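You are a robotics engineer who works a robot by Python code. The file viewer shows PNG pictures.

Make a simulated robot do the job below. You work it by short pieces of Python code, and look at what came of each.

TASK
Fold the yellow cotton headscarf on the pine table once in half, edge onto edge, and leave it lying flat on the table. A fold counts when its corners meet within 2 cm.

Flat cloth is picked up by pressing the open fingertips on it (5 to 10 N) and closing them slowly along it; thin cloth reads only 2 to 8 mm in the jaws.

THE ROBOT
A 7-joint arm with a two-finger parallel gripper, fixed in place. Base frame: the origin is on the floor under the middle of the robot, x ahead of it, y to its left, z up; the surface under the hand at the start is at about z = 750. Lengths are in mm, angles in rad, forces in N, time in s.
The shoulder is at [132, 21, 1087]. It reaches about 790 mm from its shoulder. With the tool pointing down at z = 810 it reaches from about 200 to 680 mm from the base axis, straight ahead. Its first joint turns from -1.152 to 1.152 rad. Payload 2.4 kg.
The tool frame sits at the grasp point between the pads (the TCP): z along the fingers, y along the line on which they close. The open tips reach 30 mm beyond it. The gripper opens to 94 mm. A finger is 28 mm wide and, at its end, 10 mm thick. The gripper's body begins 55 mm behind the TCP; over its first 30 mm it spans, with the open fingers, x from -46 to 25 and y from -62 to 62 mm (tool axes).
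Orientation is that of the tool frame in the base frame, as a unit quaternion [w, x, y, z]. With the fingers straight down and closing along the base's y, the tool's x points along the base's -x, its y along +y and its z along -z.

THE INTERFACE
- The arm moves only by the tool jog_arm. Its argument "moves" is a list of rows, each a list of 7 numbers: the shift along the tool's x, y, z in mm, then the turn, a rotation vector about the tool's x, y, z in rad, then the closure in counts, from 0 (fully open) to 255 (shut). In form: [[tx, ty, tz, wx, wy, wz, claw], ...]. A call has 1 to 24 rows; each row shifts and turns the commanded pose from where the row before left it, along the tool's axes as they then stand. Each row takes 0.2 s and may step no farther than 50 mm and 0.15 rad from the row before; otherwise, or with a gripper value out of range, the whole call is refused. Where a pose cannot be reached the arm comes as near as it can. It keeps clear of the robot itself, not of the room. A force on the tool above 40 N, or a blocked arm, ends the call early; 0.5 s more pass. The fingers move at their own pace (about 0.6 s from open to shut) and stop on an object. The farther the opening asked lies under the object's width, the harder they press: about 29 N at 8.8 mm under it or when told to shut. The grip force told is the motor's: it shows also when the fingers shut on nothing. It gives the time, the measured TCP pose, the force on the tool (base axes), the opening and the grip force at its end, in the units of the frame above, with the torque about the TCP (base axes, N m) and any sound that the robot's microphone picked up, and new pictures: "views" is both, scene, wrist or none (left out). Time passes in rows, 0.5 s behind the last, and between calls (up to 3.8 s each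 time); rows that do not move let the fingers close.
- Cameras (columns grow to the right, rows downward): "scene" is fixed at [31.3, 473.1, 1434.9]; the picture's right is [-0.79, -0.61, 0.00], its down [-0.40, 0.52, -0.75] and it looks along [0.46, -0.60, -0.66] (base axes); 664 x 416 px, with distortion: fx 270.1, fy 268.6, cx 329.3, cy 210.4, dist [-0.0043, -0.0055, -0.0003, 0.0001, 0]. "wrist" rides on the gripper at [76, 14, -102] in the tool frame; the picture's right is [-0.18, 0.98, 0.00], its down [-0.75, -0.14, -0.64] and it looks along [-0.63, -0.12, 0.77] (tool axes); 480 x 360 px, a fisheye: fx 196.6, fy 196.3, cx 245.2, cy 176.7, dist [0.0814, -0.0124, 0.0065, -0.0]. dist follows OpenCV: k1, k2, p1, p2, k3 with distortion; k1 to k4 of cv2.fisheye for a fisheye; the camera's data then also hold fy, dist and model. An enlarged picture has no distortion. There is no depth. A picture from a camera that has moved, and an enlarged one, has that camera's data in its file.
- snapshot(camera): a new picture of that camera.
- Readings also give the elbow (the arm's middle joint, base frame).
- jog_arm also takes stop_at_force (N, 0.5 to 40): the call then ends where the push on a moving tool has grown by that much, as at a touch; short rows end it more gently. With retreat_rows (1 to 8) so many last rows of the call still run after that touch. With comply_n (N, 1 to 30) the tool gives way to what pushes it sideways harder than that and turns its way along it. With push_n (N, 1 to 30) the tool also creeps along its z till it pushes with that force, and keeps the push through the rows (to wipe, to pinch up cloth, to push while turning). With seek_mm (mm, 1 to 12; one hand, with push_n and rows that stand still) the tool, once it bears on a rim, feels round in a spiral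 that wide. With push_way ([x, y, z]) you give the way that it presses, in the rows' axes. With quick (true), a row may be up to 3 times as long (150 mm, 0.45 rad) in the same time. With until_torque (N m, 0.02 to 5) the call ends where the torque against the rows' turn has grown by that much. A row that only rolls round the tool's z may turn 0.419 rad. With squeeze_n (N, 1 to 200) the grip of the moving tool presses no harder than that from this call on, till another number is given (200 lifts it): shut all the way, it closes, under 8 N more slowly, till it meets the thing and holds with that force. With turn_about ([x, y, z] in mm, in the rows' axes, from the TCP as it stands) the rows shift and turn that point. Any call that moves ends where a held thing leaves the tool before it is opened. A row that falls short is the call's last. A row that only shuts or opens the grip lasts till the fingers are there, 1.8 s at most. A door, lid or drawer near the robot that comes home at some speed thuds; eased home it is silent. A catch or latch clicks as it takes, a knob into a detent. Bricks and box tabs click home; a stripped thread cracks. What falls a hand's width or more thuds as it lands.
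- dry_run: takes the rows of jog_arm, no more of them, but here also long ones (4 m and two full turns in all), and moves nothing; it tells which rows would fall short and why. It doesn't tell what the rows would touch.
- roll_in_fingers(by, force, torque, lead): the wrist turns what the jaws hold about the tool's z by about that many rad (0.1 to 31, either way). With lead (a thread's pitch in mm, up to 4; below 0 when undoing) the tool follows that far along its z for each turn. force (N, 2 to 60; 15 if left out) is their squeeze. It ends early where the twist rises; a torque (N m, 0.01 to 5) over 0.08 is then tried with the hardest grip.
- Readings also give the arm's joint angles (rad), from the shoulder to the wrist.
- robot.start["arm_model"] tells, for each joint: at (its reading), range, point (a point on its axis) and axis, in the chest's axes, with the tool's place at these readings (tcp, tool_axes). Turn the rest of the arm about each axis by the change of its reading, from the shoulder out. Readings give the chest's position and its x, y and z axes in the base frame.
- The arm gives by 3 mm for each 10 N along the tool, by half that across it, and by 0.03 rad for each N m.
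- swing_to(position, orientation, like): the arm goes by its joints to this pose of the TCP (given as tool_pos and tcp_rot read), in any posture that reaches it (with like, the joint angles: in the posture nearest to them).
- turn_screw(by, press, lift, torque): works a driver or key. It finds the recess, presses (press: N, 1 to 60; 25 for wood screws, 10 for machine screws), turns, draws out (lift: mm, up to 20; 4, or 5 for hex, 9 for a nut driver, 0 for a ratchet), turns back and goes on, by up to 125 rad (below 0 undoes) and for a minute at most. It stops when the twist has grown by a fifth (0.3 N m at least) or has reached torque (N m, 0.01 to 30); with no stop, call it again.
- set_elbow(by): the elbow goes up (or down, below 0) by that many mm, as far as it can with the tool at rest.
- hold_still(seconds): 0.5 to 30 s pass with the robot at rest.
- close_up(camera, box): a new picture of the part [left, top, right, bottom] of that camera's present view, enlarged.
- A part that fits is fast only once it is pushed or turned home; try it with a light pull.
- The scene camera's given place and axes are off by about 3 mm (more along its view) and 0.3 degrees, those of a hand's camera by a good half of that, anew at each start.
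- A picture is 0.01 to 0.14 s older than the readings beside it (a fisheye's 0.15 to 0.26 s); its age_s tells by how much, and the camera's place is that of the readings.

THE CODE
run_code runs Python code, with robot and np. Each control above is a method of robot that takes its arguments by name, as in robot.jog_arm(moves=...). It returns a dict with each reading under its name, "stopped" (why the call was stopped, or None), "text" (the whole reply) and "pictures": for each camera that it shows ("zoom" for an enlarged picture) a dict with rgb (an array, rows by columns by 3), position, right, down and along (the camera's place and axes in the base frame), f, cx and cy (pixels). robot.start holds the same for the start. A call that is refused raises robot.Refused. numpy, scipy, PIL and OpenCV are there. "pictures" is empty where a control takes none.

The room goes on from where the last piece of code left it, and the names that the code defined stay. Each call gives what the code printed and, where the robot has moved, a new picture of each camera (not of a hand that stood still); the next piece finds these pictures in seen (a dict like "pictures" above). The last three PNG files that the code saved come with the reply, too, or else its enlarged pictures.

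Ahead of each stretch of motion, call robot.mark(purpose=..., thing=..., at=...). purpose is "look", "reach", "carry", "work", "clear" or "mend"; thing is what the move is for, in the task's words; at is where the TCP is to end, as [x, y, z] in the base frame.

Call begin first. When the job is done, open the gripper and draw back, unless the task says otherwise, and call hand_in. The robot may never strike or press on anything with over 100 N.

Request:
begin()

```text
The code runs in /workdir/runs/start0.
time: 0.0
tool_pos: [328.5, 248.7, 973.8]
tcp_rot: [0.0, -0.001, 1.0, -0.001]
ft_force: [-0.5, 0.2, -0.3]
wrist_torque: [0.02, -0.02, 0.0]
grip_width: 94.2
grip_force: 0.0
joint angles: [-0.159, -0.702, 0.368, 2.187, -0.002, 0.586, 0.862]
elbow: [218.0, 117.3, 1383.2]
chest position: [0.1, 0.2, 1120.3]
chest axes: [[1.0, 0.0, 0.0], [0.0, 1.0, 0.0], [0.0, 0.0, 1.0]]
at 0 s; pictures: scene, wrist
```

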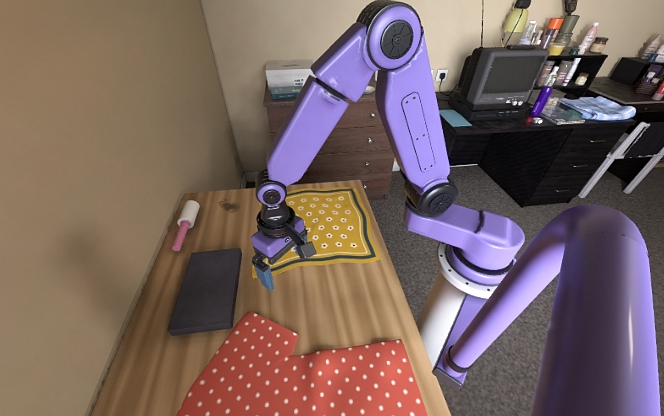

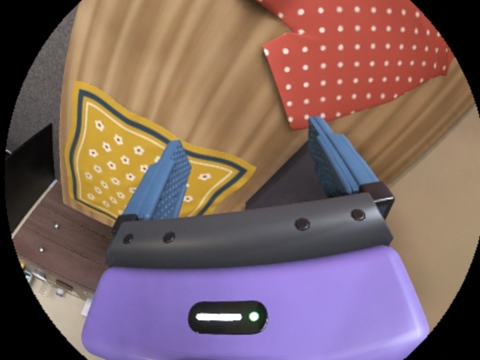

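```python
print(robot.start.keys())
for k,v in robot.start['pictures'].items():
    print(k,{a:b for a,b in v.items() if a!='rgb'})
print(robot.start['arm_model'])
r=robot.close_up(camera='scene',box=[240,165,400,290])
z=r['pictures']['zoom']; print({a:b for a,b in z.items() if a!='rgb'}, z['rgb'].shape)
z1=z
r=robot.close_up(camera='wrist',box=[40,60,280,240])
z2=r['pictures']['zoom']; print({a:b for a,b in z2.items() if a!='rgb'}, z2['rgb'].shape)
```

```text
dict_keys(['stopped', 'text', 'time', 'tool_pos', 'tcp_rot', 'ft_force', 'wrist_torque', 'grip_width', 'grip_force', 'joint angles', 'elbow', 'chest position', 'chest axes', 'pictures', 'arm_model'])
scene {'position': array([  31.3,  473.1, 1434.9]), 'right': array([-0.7935, -0.6086,  0.    ]), 'down': array([-0.3991,  0.5204, -0.7549]), 'along': array([ 0.4594, -0.599 , -0.6558]), 'f': 270.1, 'cx': 329.3, 'cy': 210.4, 'fy': 268.6, 'dist': array([-0.0043, -0.0055, -0.0003,  0.0001,  0.    ]), 'model': 'radial', 'age_s': 0.081}
wrist {'position': array([ 250.8,  262.4, 1077. ]), 'right': array([ 1.838e-01,  9.829e-01, -1.000e-04]), 'down': array([ 0.7536, -0.1408,  0.6421]), 'along': array([ 0.6311, -0.118 , -0.7667]), 'f': 196.6, 'cx': 245.2, 'cy': 176.7, 'fy': 196.3, 'dist': array([ 0.0814, -0.0124,  0.0065, -0.    ]), 'model': 'fisheye', 'age_s': 0.176}
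{'at': [-0.159, -0.70215, 0.36809, 2.18777, -0.00122, 0.58573, 0.86237], 'range': [[-1.11701, 1.11701], [-2.25147, 2.25147], [-1.46608, 2.05949], [0.03491, 2.56563], [-2.86234, 2.86234], [-2.00713, 2.00713], [-3.00197, 3.00197]], 'point': [[0.0, 0.0, -113.0], [132.3, 21.2, -33.0], [132.3, 21.2, 0.0], [216.7, 119.4, 262.2], [262.1, 172.3, 205.1], [327.9, 248.9, 52.8], [328.0, 248.9, -10.2]], 'axis': [[0.0, 0.0, -1.0], [0.0, 0.0, -1.0], [-0.7585, 0.6516, 0.0], [-0.7585, 0.6516, 0.0], [0.3602, 0.4193, -0.8333], [-0.7592, 0.6509, -0.0007], [0.0006, -0.0004, -1.0]], 'slides': [False, False, False, False, False, False, False], 'tcp': [328.0, 248.8, -145.2], 'tool_axes': [[-1.0, 0.0004, -0.0006], [0.0004, 1.0, -0.0004], [0.0006, -0.0004, -1.0]]}
{'position': array([  31.3,  473.1, 1434.9]), 'right': array([-0.7935, -0.6086,  0.    ]), 'down': array([-0.3991,  0.5204, -0.7549]), 'along': array([ 0.4594, -0.599 , -0.6558]), 'f': 890.7, 'cx': 362.7, 'cy': 150.4, 'age_s': 0.081} (415, 664, 3)
{'position': array([ 250.8,  262.4, 1077. ]), 'right': array([ 1.838e-01,  9.829e-01, -1.000e-04]), 'down': array([ 0.7536, -0.1408,  0.6421]), 'along': array([ 0.6311, -0.118 , -0.7667]), 'f': 252.1, 'cx': 430.4, 'cy': 302.7, 'age_s': 0.176} (480, 480, 3)
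at 0 s; pictures: 002_zoom.png, 003_zoom.png
```

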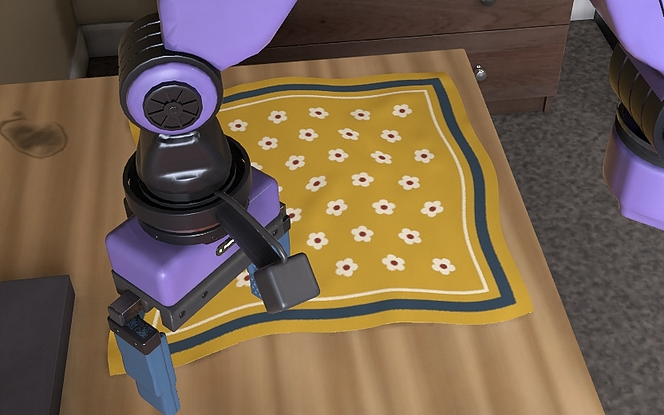

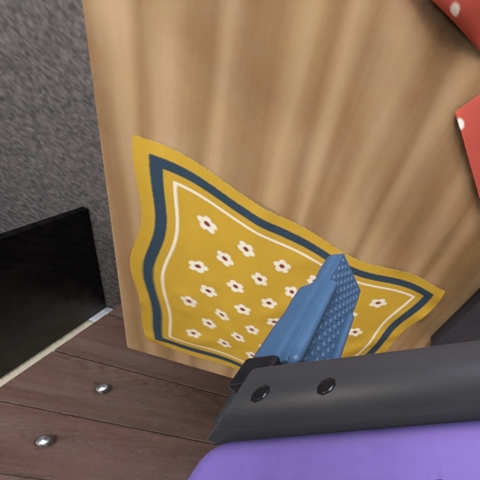

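```python
import cv2
from PIL import Image
from scipy.spatial.transform import Rotation as Rot
def ray(c,u,v):
    fx=c['f']; fy=c.get('fy',fx)
    K=np.array([[fx,0,c['cx']],[0,fy,c['cy']],[0,0,1.]])
    p=np.array([[[u,v]]],float)
    m=c.get('model')
    if m=='fisheye': x,y=cv2.fisheye.undistortPoints(p,K,np.array(c['dist'],float))[0,0]
    elif m=='radial': x,y=cv2.undistortPoints(p,K,np.array(c['dist'],float))[0,0]
    else: x,y=(u-c['cx'])/fx,(v-c['cy'])/fy
    d=x*np.array(c['right'])+y*np.array(c['down'])+np.array(c['along'])
    return d/np.linalg.norm(d)
def onz(c,u,v,z=750):
    d=ray(c,u,v); p=np.array(c['position']); return p+d*(z-p[2])/d[2]
def proj(c,P):
    P=np.asarray(P,float).reshape(-1,3)-c['position']
    X=np.stack([P@c['right'],P@c['down'],P@c['along']],1)
    fx=c['f']; fy=c.get('fy',fx); m=c.get('model')
    if m=='fisheye':
        r=np.hypot(X[:,0],X[:,1]); th=np.arctan2(r,X[:,2]); k=c['dist']
        td=th*(1+k[0]*th**2+k[1]*th**4+k[2]*th**6+k[3]*th**8)
        x=X[:,0]/np.maximum(r,1e-9)*td; y=X[:,1]/np.maximum(r,1e-9)*td
    else:
        x=X[:,0]/X[:,2]; y=X[:,1]/X[:,2]
        if m=='radial':
            k1,k2,p1,p2,k3=c['dist']; r2=x*x+y*y; s=1+k1*r2+k2*r2**2+k3*r2**3
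            x,y=x*s+2*p1*x*y+p2*(r2+2*x*x), y*s+p1*(r2+2*y*y)+2*p2*x*y
    return np.stack([fx*x+c['cx'],fy*y+c['cy']],1)
def tri(obs):
    A=np.zeros((3,3));b=np.zeros(3)
    for c,u,v in obs:
        d=ray(c,u,v);M=np.eye(3)-np.outer(d,d);A+=M;b+=M@c['position']
    P=np.linalg.solve(A,b)
    return P,[float(np.linalg.norm(np.cross(P-c['position'],ray(c,u,v)))) for c,u,v in obs]
def top(c,x0,x1,y0,y1,z=750,s=1.5,name=None,grid=50):
    # image: up = +x, left = +y
    xs=np.arange(x1,x0,-1/s); ys=np.arange(y1,y0,-1/s)
    Y,X=np.meshgrid(ys,xs); P=np.stack([X,Y,np.full_like(X,z)],-1)
    uv=proj(c,P).reshape(*X.shape,2).astype(np.float32)
    im=cv2.remap(np.ascontiguousarray(c['rgb']),uv[...,0],uv[...,1],cv2.INTER_CUBIC)
    if grid:
        ov=im.copy()
        for x in range(int(np.ceil(x0/grid))*grid,int(x1),grid):
            r_=int((x1-x)*s); cv2.line(ov,(0,r_),(im.shape[1],r_),(255,255,255),1)
        for y in range(int(np.ceil(y0/grid))*grid,int(y1),grid):
            c_=int((y1-y)*s); cv2.line(ov,(c_,0),(c_,im.shape[0]),(255,255,255),1)
        im=cv2.addWeighted(ov,.3,im,.7,0)
        for x in range(int(np.ceil(x0/grid))*grid,int(x1),grid):
            cv2.putText(im,str(x),(2,int((x1-x)*s)-2),0,.4,(0,255,255),1)
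        for y in range(int(np.ceil(y0/grid))*grid,int(y1),grid):
            cv2.putText(im,str(y),(int((y1-y)*s)+2,12),0,.4,(0,255,255),1)
    if name: Image.fromarray(im).save(name)
    return im
print(tri([(z1,533,313),(z2,133,135)]))
print(tri([(z1,109,376),(z2,446,291)]))
print(tri([(z1,516,303),(z2,149,154)]))
for p in [(533,313),(109,376),(447,72),(463,49),(128,122)]: print(p,onz(z1,*p))
for p in [(133,135),(446,291),(145,338)]: print(p,onz(z2,*p))
top(robot.start['pictures']['scene'],150,850,-450,400,s=1.1,name='a.png')
top(z1,150,700,-400,150,s=1.5,name='b.png')
top(robot.start['pictures']['wrist'],150,700,-400,150,s=1.5,name='c.png')
```

```text
(array([228.57216522, -48.54480589, 765.38836086]), [1.4650282003692545, 1.465028200369251])
(array([489.67133869, 242.21875574, 767.03595246]), [1.9961923243217339, 1.9961923243217286])
(array([246.63611002, -47.69176584, 766.23892998]), [2.264991340746672, 2.264991340746708])
(533, 313) [233.96063875 -62.28466417 750.        ]
(109, 376) [503.79682944 235.49485639 750.        ]
(447, 72) [ 518.72686207 -343.18188081  750.        ]
(463, 49) [ 530.65508567 -400.3948848   750.        ]
(128, 122) [769.84784791 -20.44096404 750.        ]
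(133, 135) [226.95916597 -61.89933557 750.        ]
(446, 291) [500.20439847 241.60870999 750.        ]
(145, 338) [ 506.2153076  -341.87039212  750.        ]
at 0 s; pictures: a.png, b.png, c.png
```

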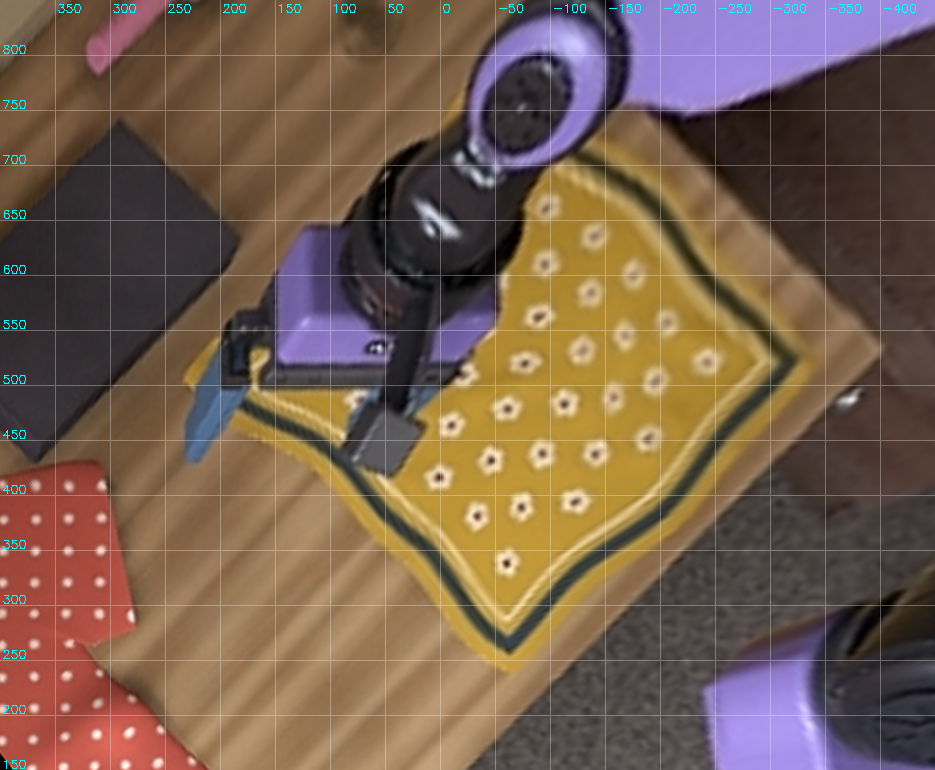

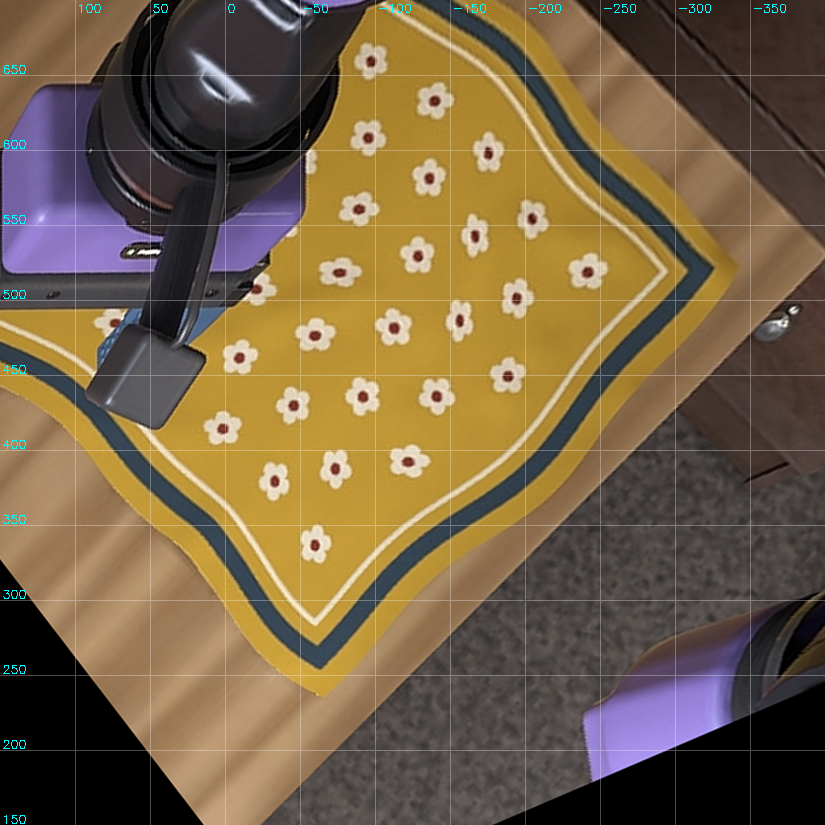

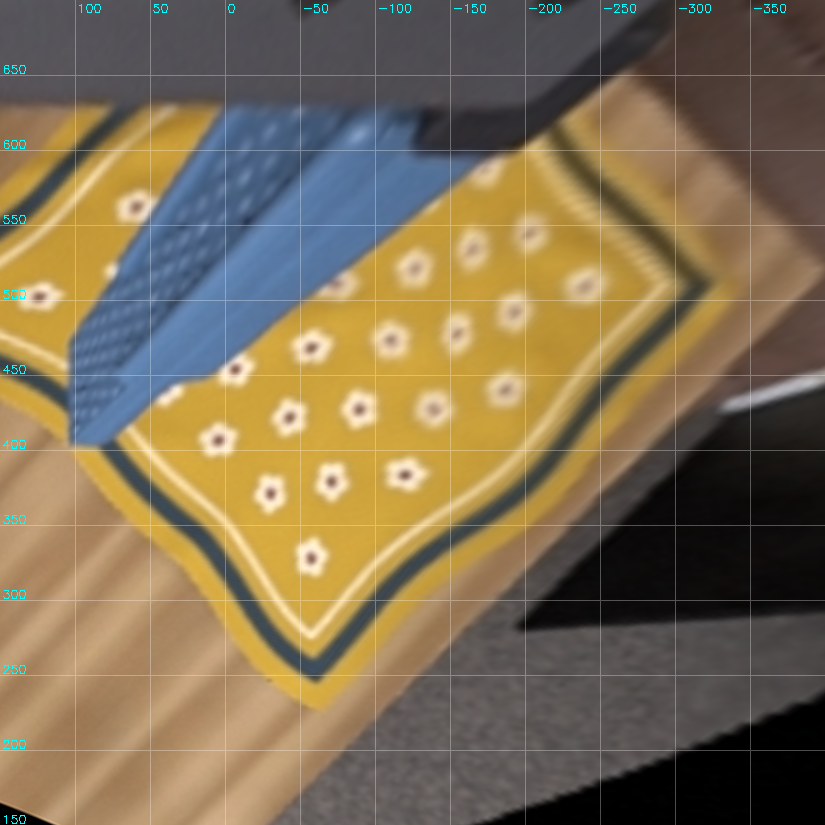

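```python
import time
za=robot.close_up(camera='scene',box=[285,178,395,275])['pictures']['zoom']
zb=robot.close_up(camera='scene',box=[235,235,315,295])['pictures']['zoom']
zc=robot.close_up(camera='scene',box=[160,160,440,416])['pictures']['zoom']
```

```text
at 0 s; pictures: 004_zoom.png, 005_zoom.png, 006_zoom.png
```

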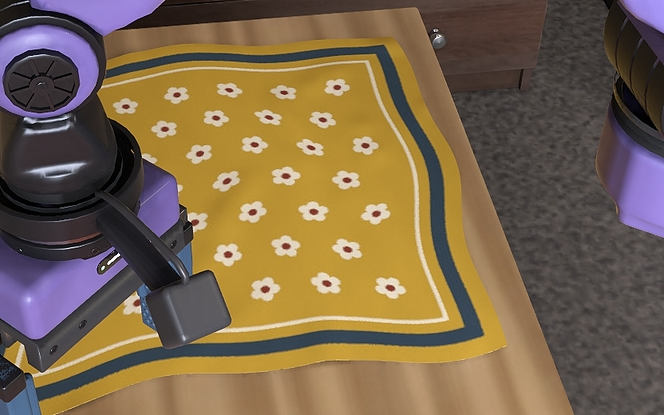

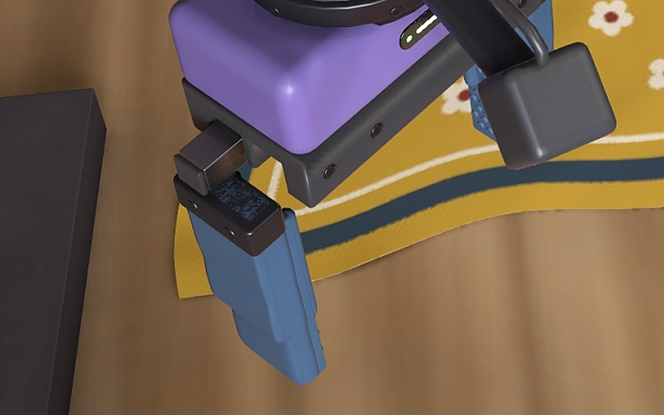

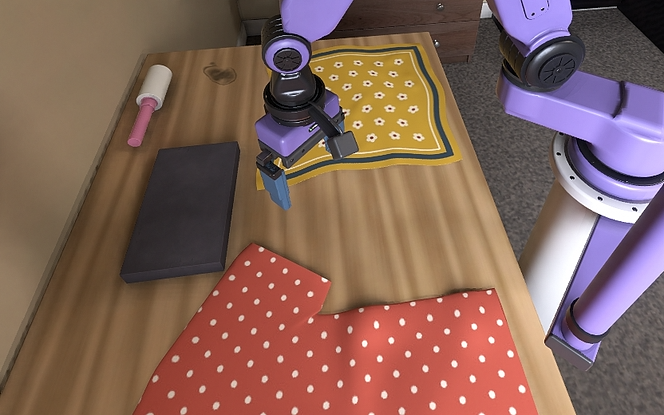

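```python
import shutil, importlib.util, os, scipy
print([ (n,shutil.which(n)) for n in ['gcc','cc','g++','clang','tcc']])
print([ (n,importlib.util.find_spec(n) is not None) for n in ['numba','matplotlib','cffi']])
print(os.cpu_count(), np.__version__, scipy.__version__)
```

```text
[('gcc', None), ('cc', None), ('g++', None), ('clang', None), ('tcc', None)]
[('numba', False), ('matplotlib', False), ('cffi', False)]
2 2.3.5 1.16.1
at 0 s; pictures: none, as the robot has not moved
```

```python
src = r'''
import numpy as np, cv2, scipy.sparse as sp
from scipy.spatial import cKDTree
class Cloth:
    def __init__(s,n=21,L=0.4,Lb=0.02,mu=0.6,muc=0.5,shear=0.1,dt=4e-4,th=0.003,drag=2.0):
        s.n=n;s.L=L;h=L/(n-1);s.h=h;s.dt=dt;s.mu=mu;s.muc=muc;s.th=th;s.drag=drag
        u,v=np.meshgrid(np.arange(n)*h,np.arange(n)*h,indexing='ij')
        s.uv=np.stack([u.ravel(),v.ravel()],1)
        s.x=np.c_[s.uv,np.zeros(n*n)]; s.v=np.zeros_like(s.x)
        I=np.arange(n*n).reshape(n,n); s.I=I
        k=0.35/dt**2
        E=[];K=[]
        def add(a,b,kk):
            E.append(np.stack([a.ravel(),b.ravel()],1));K.append(np.full(a.size,kk))
        add(I[:-1],I[1:],k);add(I[:,:-1],I[:,1:],k)
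        add(I[:-1,:-1],I[1:,1:],k*shear*.5);add(I[1:,:-1],I[:-1,1:],k*shear*.5)
        s.E=np.vstack(E);s.K=np.concatenate(K)
        m=len(s.E)
        s.D=sp.csr_matrix((np.r_[np.ones(m),-np.ones(m)],(np.r_[np.arange(m),np.arange(m)],np.r_[s.E[:,0],s.E[:,1]])),shape=(m,n*n))
        s.Dt=s.D.T.tocsr()
        s.l0=np.linalg.norm(s.D@s.x,axis=1)
        d1=sp.diags([-1,1],[0,1],shape=(n-1,n));d2=sp.diags([1,-2,1],[0,1,2],shape=(n-2,n));e=sp.eye(n)
        A=sp.vstack([sp.kron(d2,e),sp.kron(e,d2),np.sqrt(2)*sp.kron(d1,d1)])
        s.B=(9.81*Lb**3/h**4*(A.T@A)).tocsr()
        T=[]
        for i in range(n-1):
            for j in range(n-1):
                a,b,c,d=I[i,j],I[i+1,j],I[i+1,j+1],I[i,j+1]
                T+= [(a,b,c),(a,c,d)] if (i+j)%2 else [(a,b,d),(b,c,d)]
        s.T=np.array(T); s.tuv=s.uv[s.T].mean(1)
        s.pin=np.array([],int); s.step=0; s.cp=None; s.extra=None
    def cand(s):
        x=s.x;T=s.T;c=x[T].mean(1)
        M=cKDTree(x).sparse_distance_matrix(cKDTree(c),s.h*0.85+s.th,output_type='ndarray')
        i,t=M['i'],M['j']
        ok=np.linalg.norm(s.uv[i]-s.tuv[t],axis=1)>s.h*1.3
        i,t=i[ok],t[ok]
        if len(i)==0: s.cp=None;s.side={};return
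        a=x[T[t,0]];e1=x[T[t,1]]-a;e2=x[T[t,2]]-a;p=x[i]-a
        nn=np.cross(e1,e2);n2=(nn*nn).sum(1)+1e-16
        w1=(np.cross(p,e2)*nn).sum(1)/n2;w2=(np.cross(e1,p)*nn).sum(1)/n2
        nn/=np.sqrt(n2)[:,None];d=(p*nn).sum(1)
        W=np.c_[1-w1-w2,w1,w2]
        ok=(W.min(1)>-0.12)&(np.abs(d)<s.th+0.005)
        i,t,W,nn,d=i[ok],t[ok],W[ok],nn[ok],d[ok]
        if len(i)==0: s.cp=None;return
        sg=np.where(d>=0,1.,-1.); nn=nn*sg[:,None]
        m=len(i);r=np.arange(m)
        J=sp.csr_matrix((np.r_[np.ones(m),-W.T.ravel()],(np.tile(r,4),np.r_[i,T[t].T.ravel()])),shape=(m,len(x)))
        s.cp=(J,J.T.tocsr(),nn)
    def adv(s,pinx=None):
        dt=s.dt;x=s.x;v=s.v
        if s.step%10==0: s.cand()
        s.step+=1
        d=s.D@x;l=np.sqrt(np.einsum('ij,ij->i',d,d))+1e-12;d/=l[:,None]
        dv=np.einsum('ij,ij->i',s.D@v,d)
        f=s.K*((l-s.l0)+0.3*dt*dv)
        a=-(s.Dt@(d*f[:,None]))-s.B@(x+0.004*v)-s.drag*v
        a[:,2]-=9.81
        v+=a*dt
        if s.cp is not None:
            J,Jt,nn=s.cp
            g=np.einsum('ij,ij->i',J@x,nn)-s.th
            rv=J@v;vn=np.einsum('ij,ij->i',rv,nn)
            jn=np.where(g<0,np.maximum(0,-g*0.03/dt-0.12*vn),0)
            vt=rv-vn[:,None]*nn;sv=np.sqrt(np.einsum('ij,ij->i',vt,vt))+1e-9
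            jt=np.minimum(s.muc*jn,0.15*sv)
            v+=Jt@(jn[:,None]*nn-(jt/sv)[:,None]*vt)
        if s.extra: s.extra(s)
        jn=np.maximum(0,-(x[:,2]/dt+v[:,2]))
        v[:,2]+=jn
        sv=np.hypot(v[:,0],v[:,1])+1e-12
        v[:,:2]*=np.maximum(0,1-s.mu*jn/sv)[:,None]
        if pinx is not None: v[s.pin]=(pinx-x[s.pin])/dt
        x+=v*dt
    def run(s,T,fn=None):
        N=int(T/s.dt)
        for k in range(N): s.adv(None if fn is None else fn((k+1)/N))
    def draw(s,sz=300,el=90):
        im=np.full((sz,sz,3),200,np.uint8);x=s.x;e=np.radians(el)
        P=np.c_[(x[:,0]+.07)/.54*sz, sz-((x[:,1]-.2)*np.sin(e)+x[:,2]*np.cos(e)+.27)/.54*sz]
        dep=x[:,2]*np.sin(e)-x[:,1]*np.cos(e)
        T=s.T;nn=np.cross(x[T[:,1]]-x[T[:,0]],x[T[:,2]]-x[T[:,0]]);nn/=np.linalg.norm(nn,axis=1)[:,None]+1e-12
        vw=np.array([0,-np.cos(e),np.sin(e)]);Lg=np.array([.5,-.3,.8])
        for t in np.argsort(dep[T].mean(1)):
            up=nn[t]@vw>0;c=np.array([230,190,40.]) if up else np.array([90,160,230.])
            c=c*(.45+.55*abs(nn[t]@Lg))
            cv2.fillConvexPoly(im,(P[T[t]]*16).astype(np.int32),c.tolist(),cv2.LINE_8,4)
        I=s.I
        for q,c in zip([I[0,0],I[-1,0],I[0,-1],I[-1,-1]],[(255,0,0),(0,150,0),(120,0,0),(0,70,0)]):
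            cv2.circle(im,tuple(P[q].astype(int).tolist()),3,c,-1)
        return im
def smooth(t): return t*t*(3-2*t)
def path(pts):
    from scipy.interpolate import PchipInterpolator
    pts=np.array(pts,float);d=np.r_[0,np.cumsum(np.linalg.norm(np.diff(pts,axis=0),axis=1))];d/=d[-1]
    f=PchipInterpolator(d,pts);tt=np.linspace(0,1,2001);Q=f(smooth(tt))
    def g(t):
        a=t*2000;i=min(int(a),1999);return Q[i]+(Q[i+1]-Q[i])*(a-i)
    return g
'''
open('mycloth.py','w').write(src)
exec(src)
def midedge(Lb,H,shear=0.1,T=3.0):
    c=Cloth(Lb=Lb,shear=shear); ims=[]
    c.pin=np.array([c.I[10,0]]); p0=c.x[c.pin[0]].copy()
    th=np.linspace(0,np.pi,15)
    g=path(np.c_[np.full(15,.2),.2-.2*np.cos(th),H*np.sin(th)+th/np.pi*.012])
    for k in range(4):
        c.run(T/4,lambda t:g((k+t)/4)[None]); ims.append(c.draw(220,50))
    c.pin=np.array([],int); c.run(.5); ims.append(c.draw(220))
    I=c.I
    print(Lb,H,shear,np.round((c.x[I[0,0]]-c.x[I[0,-1]])*1e3),np.round((c.x[I[-1,0]]-c.x[I[-1,-1]])*1e3),np.round(c.x[I[0,-1]]*1e3))
    return np.hstack(ims)
t=time.time()
rows=[midedge(.02,.15),midedge(.02,.07),midedge(.035,.15)]
print(time.time()-t)
Image.fromarray(np.vstack(rows)).save('s.png')
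```

```text
0.02 0.15 0.1 [ 0. -0.  3.] [ 0. -0.  3.] [  0. 403.   0.]
0.02 0.07 0.1 [-0. -0.  3.] [ 0. -0.  3.] [  0. 402.   0.]
0.035 0.15 0.1 [-0. -0.  3.] [ 0. -0.  3.] [  0. 403.   0.]
22.130539178848267
at 0 s; pictures: s.png
```

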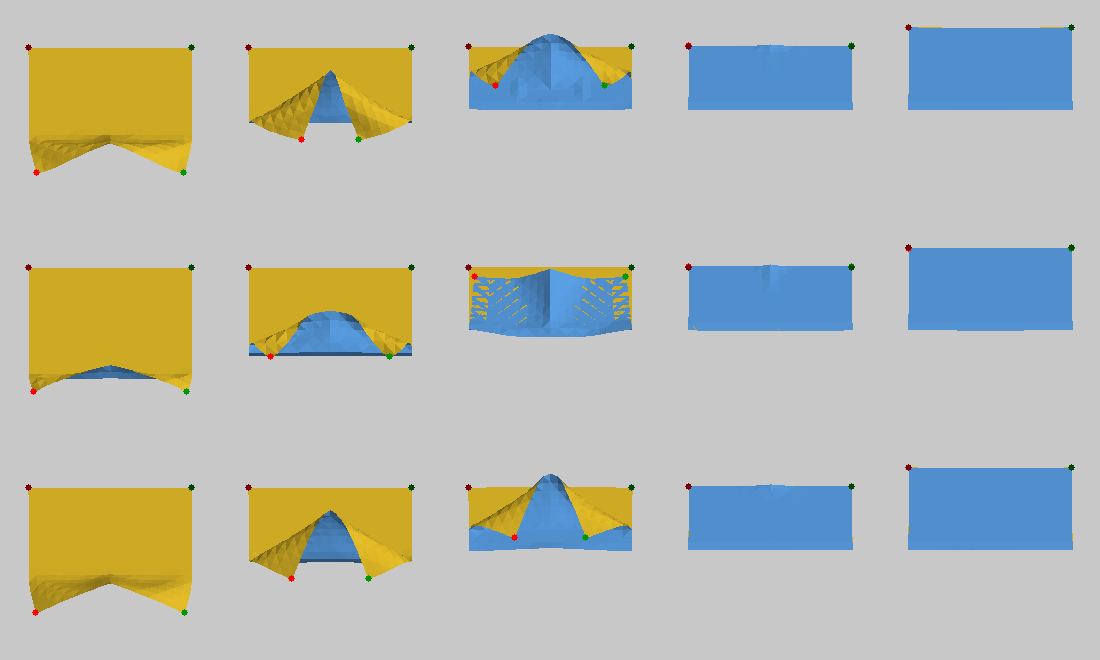

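```python
t=time.time()
rows=[midedge(.012,.15,.1),midedge(.012,.15,.005),midedge(.012,.08,.005),midedge(.02,.12,.001),midedge(.008,.12,.02)]
print(time.time()-t)
Image.fromarray(np.vstack(rows)).save('s.png')
```

```text
0.012 0.15 0.1 [ 0. -0.  3.] [-0. -0.  3.] [ -0. 402.   0.]
0.012 0.15 0.005 [ 142. -187.   15.] [-142. -187.   15.] [  0. 399.   0.]
0.012 0.08 0.005 [  1. -39.   3.] [ -1. -39.   3.] [  0. 402.   0.]
0.02 0.12 0.001 [  25. -106.    3.] [ -25. -106.    3.] [  0. 400.   0.]
0.008 0.12 0.02 [  7. -39.   6.] [ -7. -39.   6.] [ -0. 402.   0.]
42.6961190700531
at 0 s; pictures: s.png
```

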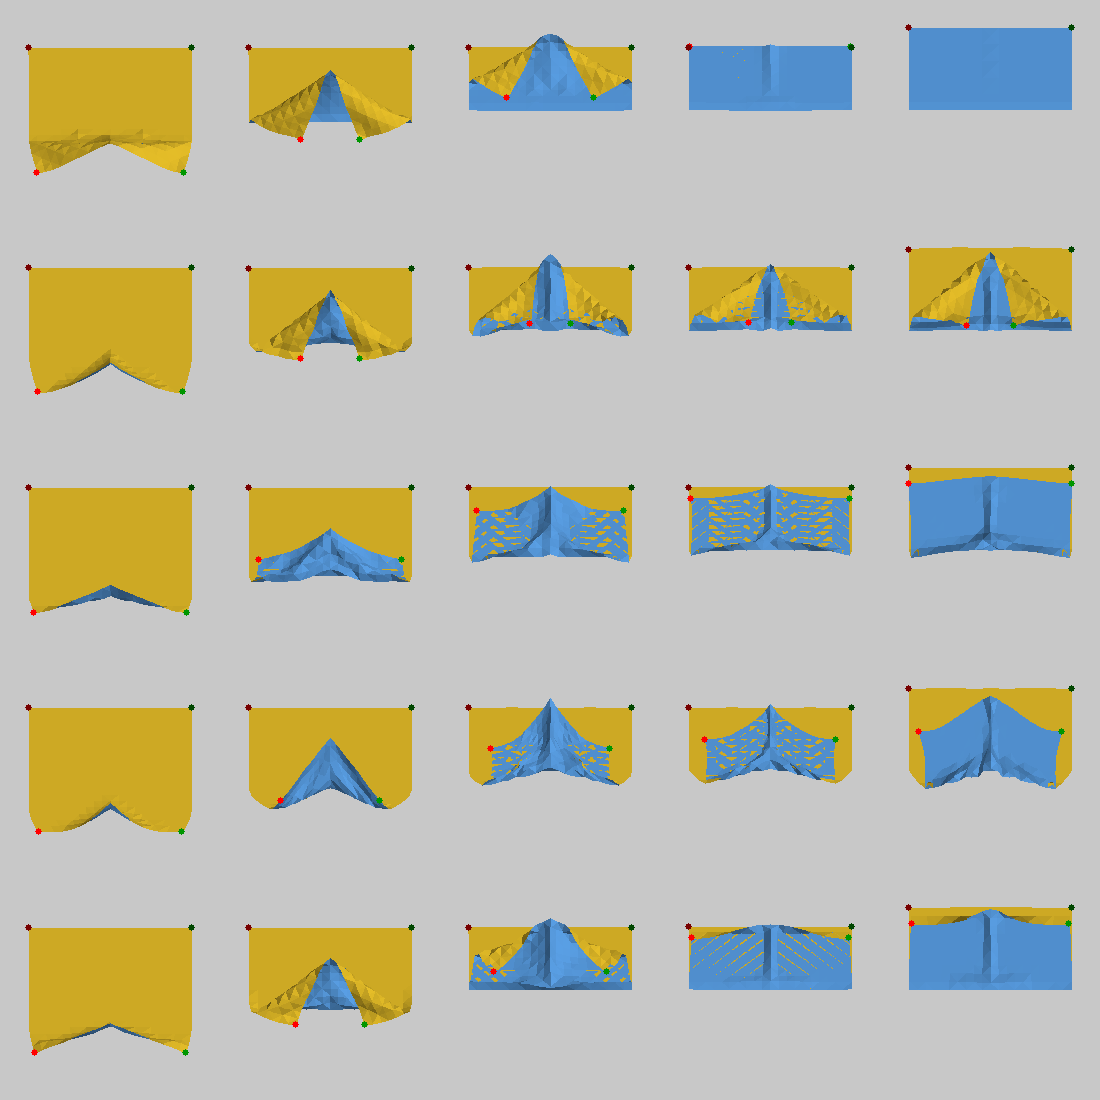

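```python
R0=np.diag([-1.,1,-1])
def Rz(a): return Rot.from_rotvec([0,0,a]).as_matrix()
def Rq(q): return Rot.from_quat([q[1],q[2],q[3],q[0]]).as_matrix()
def ori(yaw,lean=0.,pitch=0.):
    # lean>0: hand leans toward tool +y (fingers point to -y)
    return Rz(yaw)@R0@Rot.from_rotvec([lean,0,0]).as_matrix()@Rot.from_rotvec([0,pitch,0]).as_matrix()
def claw(w): return float(np.clip(255*(1-w/94.),0,255))
def rows_from(p,R,poses):
    out=[];p=np.array(p,float)
    for P,Q,c in poses:
        t=R.T@(np.array(P,float)-p); w=Rot.from_matrix(R.T@Q).as_rotvec()
        out.append([*map(float,t),*map(float,w),float(c)]); p=np.array(P,float);R=Q
    return out
last=robot.start
def here(): return np.array(last['tool_pos'],float),Rq(last['tcp_rot'])
print(ori(np.pi/4,.7)[:,2])
p,R=here()
y45=np.pi/4
for tgt in [(635,-176,776),(640,-181,776),(645,-186,776)]:
    d=robot.dry_run(moves=rows_from(p,R,[((480,40,950),ori(y45/2),0),((630,-171,850),ori(y45),0),(tgt,ori(y45),0),((500,-40,850),ori(y45,.5),0),((352,103,785),ori(y45,.8),0)]))
    print(d['text'])
```

```text
[ 0.4555307  -0.4555307  -0.76484219]
every row is in reach
every row is in reach
every row is in reach
at 0 s; pictures: scene, wrist
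```

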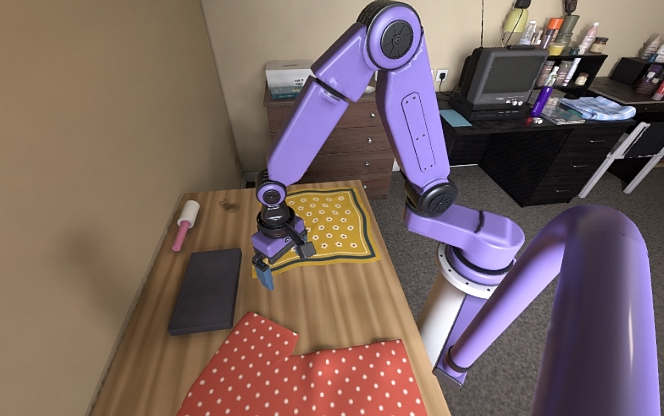

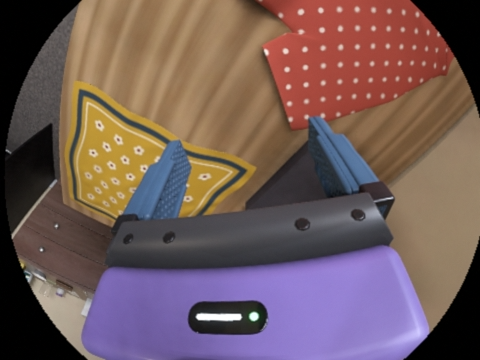

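```python
from scipy.spatial.transform import Slerp
def line(p,R,P,Q,c0,c1,n,ease=True):
    s=Slerp([0,1],Rot.from_matrix([R,Q])); out=[]
    for k in range(1,n+1):
        t=k/n
        if ease: t=0.5*t+0.5*(t*t*(3-2*t))
        out.append((np.array(p)+(np.array(P,float)-p)*t,s(t).as_matrix(),c0+(c1-c0)*t))
    return out
log=[]
def go(poses,**kw):
    global last
    p,R=here()
    last=robot.jog_arm(moves=rows_from(p,R,poses),**kw); log.append(last); print(last['text']); return last
robot.mark(purpose='reach',thing='yellow cotton headscarf',at=[635,-176,780])
p,R=here()
r=go(line(p,R,(510,0,950),ori(np.radians(27)),0,claw(80),9),views='both')
P1=r['pictures']
top(P1['wrist'],180,850,-400,300,s=1.3,name='a.png')
top(P1['scene'],180,850,-400,300,s=1.3,name='b.png')
```

```text
time: 2.5
tool_pos: [510.0, 0.0, 950.2]
tcp_rot: [0.0, -0.233, 0.972, 0.001]
ft_force: [1.2, -0.2, -0.4]
wrist_torque: [-0.02, 0.02, 0.02]
grip_width: 85.1
grip_force: 0.2
joint angles: [0.344, -0.459, 0.637, 1.813, 0.005, 0.693, -0.36]
elbow: [319.4, -23.4, 1340.6]
joints allow a turn about the tool's z of: [3.491, -2.618]
chest position: [0.1, 0.2, 1120.3]
chest axes: [[1.0, 0.0, 0.0], [0.0, 1.0, 0.0], [0.0, 0.0, 1.0]]
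at 2 s; pictures: scene, wrist, a.png, b.png
```

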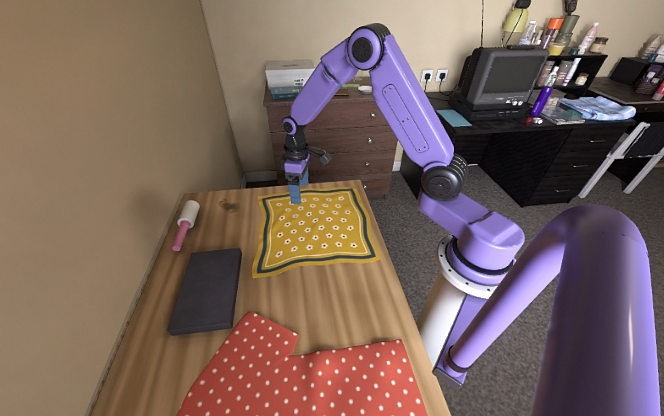

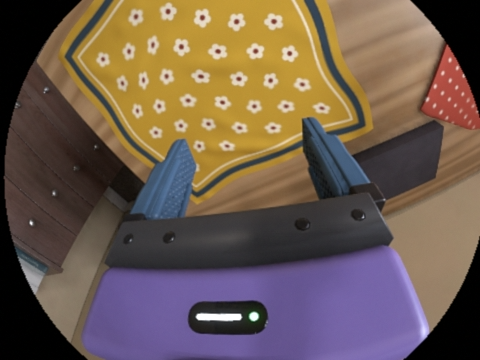

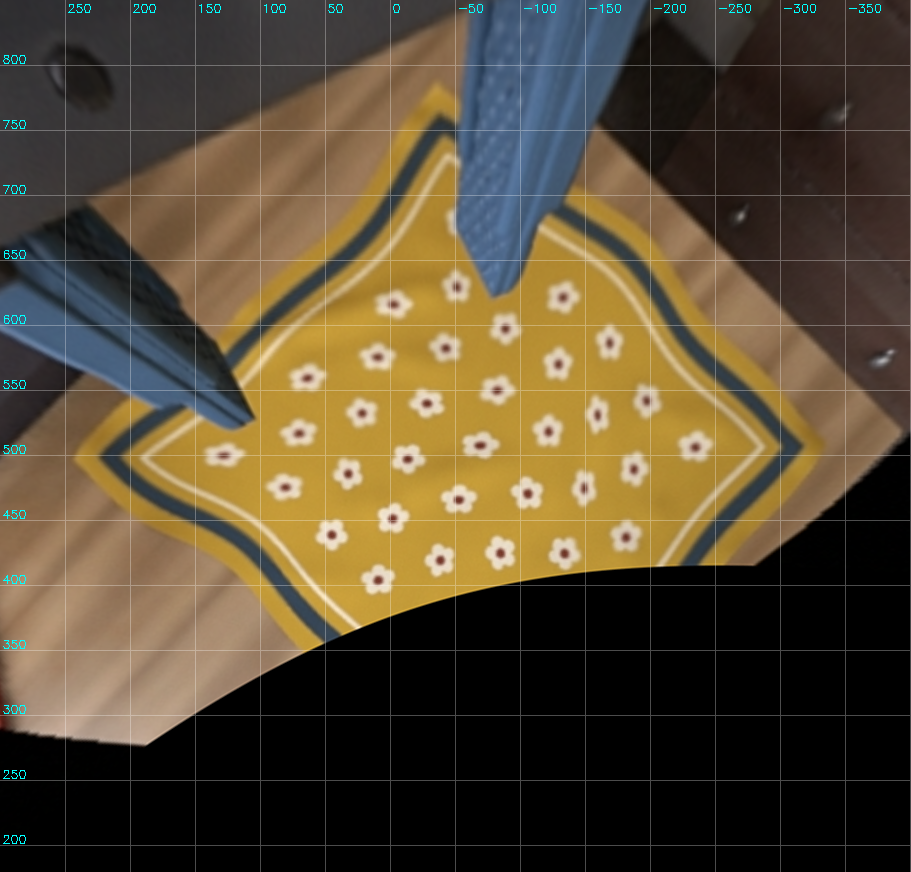

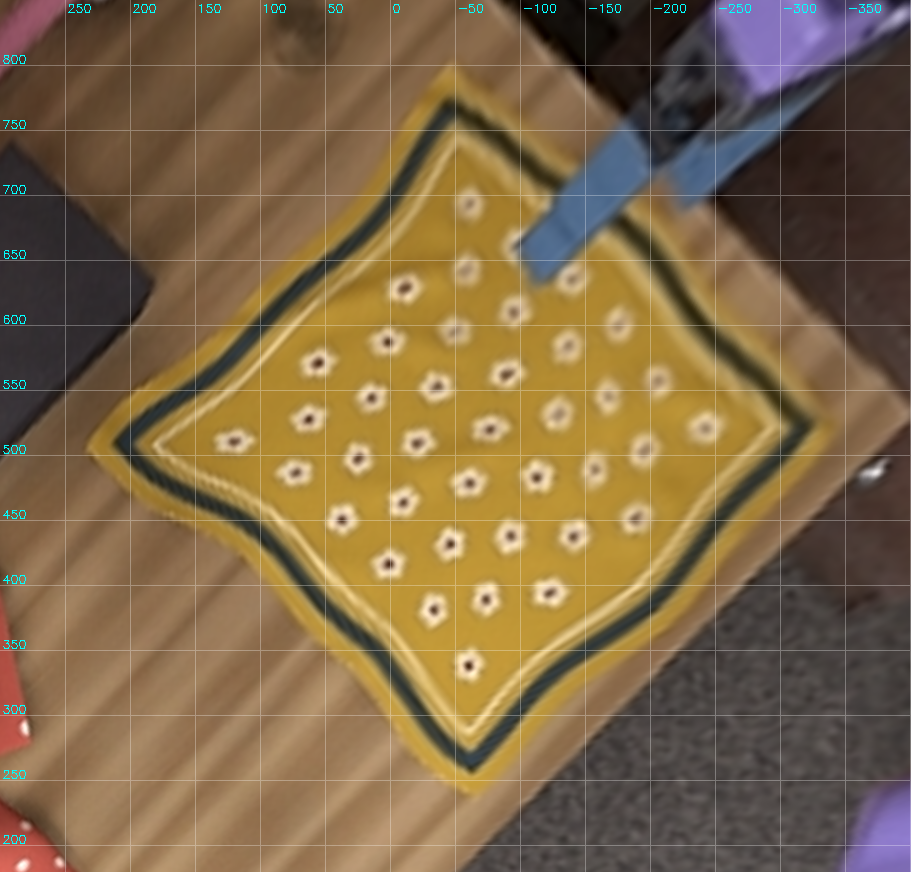

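```python
zs1=robot.close_up(camera='scene',box=[245,180,390,285])['pictures']['zoom']
zw1=robot.close_up(camera='wrist',box=[55,0,235,160])['pictures']['zoom']
zw2=robot.close_up(camera='wrist',box=[195,0,385,170])['pictures']['zoom']
from scipy import ndimage as ndi
def flowers(c,z=750):
    im=c['rgb'].astype(float)
    R_,G_,B_=im[...,0],im[...,1],im[...,2]
    red=(R_-G_)/(R_+G_+1)
    m=(red>0.24)&(R_>60)&(B_>0.35*G_)
    wh=(B_>0.62*R_)&(R_>150)&(R_>=B_)
    lab,n=ndi.label(m);out=[]
    for k in range(1,n+1):
        mm=lab==k
        if not 4<=mm.sum()<400: continue
        ring=ndi.binary_dilation(mm,iterations=4)&~ndi.binary_dilation(mm,iterations=1)
        if wh[ring].mean()<0.4: continue
        v,u=ndi.center_of_mass(mm); out.append((u,v))
    return np.array(out)
for nm,c in [('zs1',zs1),('zw1',zw1),('zw2',zw2),('z2',z2),('z1',z1)]:
    f=flowers(c); print(nm,len(f),c['rgb'].shape,c['f'])
```

```text
zs1 39 (415, 664, 3) 1061.0
zw1 24 (480, 480, 3) 229.3
zw2 22 (480, 480, 3) 335.1
z2 2 (480, 480, 3) 252.1
z1 27 (415, 664, 3) 890.7
at 2 s; pictures: 013_zoom.png, 014_zoom.png, 015_zoom.png
```

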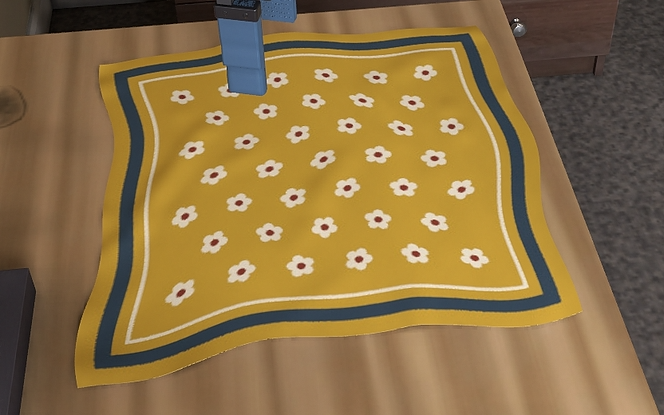

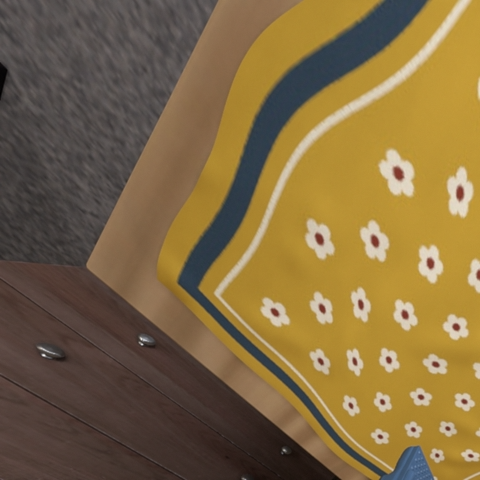

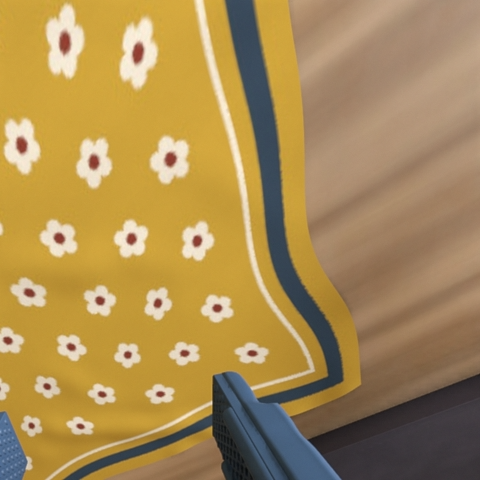

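```python
fs=flowers(zs1); Ps=np.array([onz(zs1,*f) for f in fs])
res=[]
for c in (zw1,zw2):
    for f in flowers(c):
        P=onz(c,*f); d=np.linalg.norm(Ps-P-[12,-6,0],axis=1); k=d.argmin()
        if d[k]<12:
            X,e=tri([(zs1,*fs[k]),(c,*f)]); res.append((k,*X,e[0],*(Ps[k]-P)[:2]))
np.set_printoptions(suppress=True,precision=1,linewidth=150)
res=np.array(sorted(res)); print(res)
# local frame: a along A->B, b along AB->DC
ea=np.array([1,1,0])/2**.5; eb=np.array([1,-1,0])/2**.5
ab=np.c_[Ps@ea,Ps@eb]
rowsF=[]
for k in np.argsort(ab[:,1]): pass
print(np.c_[np.arange(len(fs)),fs,ab])
```

```text
[[   0.   500.9 -216.8  774.4    0.5   11.9   -7.4]
 [   1.   578.7 -157.1  770.4    2.5   11.1   -7.2]
 [   2.   534.4 -181.4  774.6    1.5   11.9   -7.6]
 [   3.   615.4 -125.9  765.5    3.2   11.    -7.1]
 [   6.   564.8 -121.7  767.1    2.5   10.7   -7.1]
 [   7.   526.2 -148.8  770.4    1.8   11.2   -7.3]
 [   8.   486.  -174.6  771.2    0.9   11.6   -7.4]
 [   9.   593.2  -84.   764.     2.9   10.6   -7.3]
 [  10.   625.7  -48.6  761.7    3.1   10.4   -7.5]
 [  10.   626.   -48.6  761.8    2.9    9.7   -7.6]
 [  11.   515.4 -114.6  766.9    1.7   10.2   -7.2]
 [  12.   437.3 -170.5  769.     0.5   11.9   -7.3]
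 [  13.   473.1 -140.   768.8    1.    11.2   -7.7]
 [  14.   546.7  -77.7  764.9    2.3   10.2   -7.4]
 [  14.   546.8  -77.8  764.8    2.2   10.    -7.4]
 [  15.   579.1  -40.4  762.8    2.7   10.1   -7.6]
 [  15.   579.2  -40.3  762.9    2.6    9.8   -7.8]
 [  16.   612.2   -1.6  762.2    2.8    9.9   -8.8]
 [  16.   612.5   -1.8  761.9    2.8    9.8   -8.6]
 [  17.   469.6  -99.8  766.4    1.5   10.9   -7.3]
 [  18.   425.7 -126.8  766.6    0.9   11.4   -7.1]
 [  19.   505.8  -65.1  764.8    2.    10.4   -7.5]
 [  19.   506.   -65.2  764.7    1.9   10.2   -7.5]
 [  20.   537.8  -26.1  763.     2.3    9.8   -7.8]
 [  20.   537.9  -26.5  762.6    2.4    9.9   -7.3]
 [  21.   573.    10.2  761.6    2.4    9.3   -8.1]
 [  22.   465.8  -49.7  764.3    1.6   10.3   -7.8]
 [  22.   465.8  -49.9  764.1    1.7   10.4   -7.5]
 [  23.   426.   -80.6  764.8    1.1   10.6   -7.4]
 [  23.   426.1  -80.5  764.7    1.    10.5   -7.5]
 [  24.   384.  -109.4  765.2    0.7   11.5   -7.3]
 [  25.   496.5  -12.   763.     2.    10.    -7.9]
 [  26.   531.2   21.9  761.2    2.2    9.2   -7.6]
 [  27.   557.7   62.6  760.6    2.2    8.9   -8.3]
 [  28.   421.2  -36.4  763.2    1.3   10.3   -7.5]
 [  28.   421.5  -37.3  762.4    1.6   10.2   -6.4]
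 [  29.   379.8  -63.2  763.6    0.9   10.9   -7.4]
 [  29.   379.9  -63.2  763.6    0.8   10.7   -7.5]
 [  30.   452.1   -1.1  762.8    1.6   10.    -8.1]
 [  31.   485.8   32.   761.7    1.9    9.4   -8.1]
 [  32.   516.4   68.7  760.2    2.     8.5   -7.8]
 [  33.   372.1  -24.3  762.6    0.9   10.4   -7.9]
 [  35.   406.3    9.2  762.4    1.2   10.    -8.3]
 [  36.   440.2   44.1  761.4    1.5    9.4   -8.2]
 [  37.   475.8   78.8  760.5    1.8    8.9   -8.2]
 [  38.   499.7  125.2  759.8    1.7    8.1   -8.7]]
[[  0.  425.2  72.3 195.6 537.5]
 [  1.  325.3  74.9 298.7 546.7]
 [  2.  376.   77.2 247.2 536.2]
 [  3.  277.   79.3 348.8 546. ]
 [  4.  228.   90.5 399.2 534.4]
 [  5.  181.5  96.7 446.  530.7]
 [  6.  313.2 100.7 314.7 506.9]
 [  7.  362.  100.1 266.  501.5]
 [  8.  411.8 102.3 216.9 491.5]
 [  9.  265.8 110.8 362.8 497.6]
 [ 10.  216.4 117.6 411.6 493.6]
 [ 11.  348.9 125.4 283.3 464.9]
 [ 12.  451.1 126.2 184.4 450.6]
 [ 13.  401.2 128.  233.1 454.4]
 [ 14.  298.2 133.6 333.3 459.4]
 [ 15.  246.1 141.5 383.8 454.4]
 [ 16.  191.9 149.2 435.5 450.3]
 [ 17.  377.7 154.2 260.8 420. ]
 [ 18.  434.  158.1 208.7 407.8]
 [ 19.  323.2 159.  312.6 420.2]
 [ 20.  269.  168.6 364.1 413.8]
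 [ 21.  213.7 174.8 415.5 412.1]
 [ 22.  347.  187.6 294.5 379.1]
 [ 23.  403.6 187.2 243.  372.8]
 [ 24.  461.  189.  191.2 363.6]
 [ 25.  293.2 197.1 344.3 373.4]
 [ 26.  238.5 202.7 393.8 372.7]
 [ 27.  184.6 216.  441.9 362.3]
 [ 28.  377.7 219.1 271.8 336.1]
 [ 29.  434.7 222.1 222.1 325.8]
 [ 30.  324.2 226.8 319.8 332.9]
 [ 31.  269.4 232.2 368.  332.7]
 [ 32.  214.  242.1 416.4 327.3]
 [ 33.  415.7 253.6 244.7 291.3]
 [ 34.  474.1 257.5 195.8 280.3]
 [ 35.  358.8 258.8 293.9 291.8]
 [ 36.  300.7 265.7 343.7 290.6]
 [ 37.  240.8 271.4 394.4 290.9]
 [ 38.  180.6 292.6 444.7 274.3]]
at 2 s; pictures: none, as the robot has not moved
```

```python
def arc(p0,p1,H,n=15):
    th=np.linspace(0,np.pi,n); s=(1-np.cos(th))/2
    P=np.array(p0)+(np.array(p1)-np.array(p0))*s[:,None]; P[:,2]+=H*np.sin(th); return path(P)
def corners(Lb,H,shear,T=3.0):
    c=Cloth(Lb=Lb,shear=shear); ims=[];I=c.I
    for a,b in ((I[0,0],I[0,-1]),(I[-1,0],I[-1,-1])):
        c.pin=np.array([a]); g=arc(c.x[a].copy(),c.x[b]+[0,0,.008],H)
        for k in range(2):
            c.run(T/2,lambda t:g((k+t)/2)[None]); ims.append(c.draw(220,60))
        c.pin=np.array([],int); c.run(.4)
    ims.append(c.draw(220))
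    print(Lb,H,shear,np.round((c.x[I[0,0]]-c.x[I[0,-1]])*1e3),np.round((c.x[I[-1,0]]-c.x[I[-1,-1]])*1e3),np.round(c.x[I[0,-1]]*1e3),c.x[:,2].max()*1e3)
    return np.hstack(ims)
t=time.time()
rows=[corners(.02,.1,.1),corners(.012,.1,.1),corners(.012,.1,.005),corners(.02,.1,.001)]
print(time.time()-t)
Image.fromarray(np.vstack(rows)).save('s.png')
```

```text
0.02 0.1 0.1 [  4. -20.   3.] [  3. -23.   0.] [  9. 422.   0.] 19.95654342520105
0.012 0.1 0.1 [ -2. -12.   3.] [-1. -6.  3.] [  2. 424.   0.] 28.43400414125704
0.012 0.1 0.005 [  7. -40.   3.] [  6. -26.  -0.] [ -0. 400.   0.] 19.921634368659305
0.02 0.1 0.001 [ 19. -50.   3.] [ 2. -8.  3.] [  0. 400.   0.] 19.64141791929282
66.02748727798462
at 2 s; pictures: s.png
```

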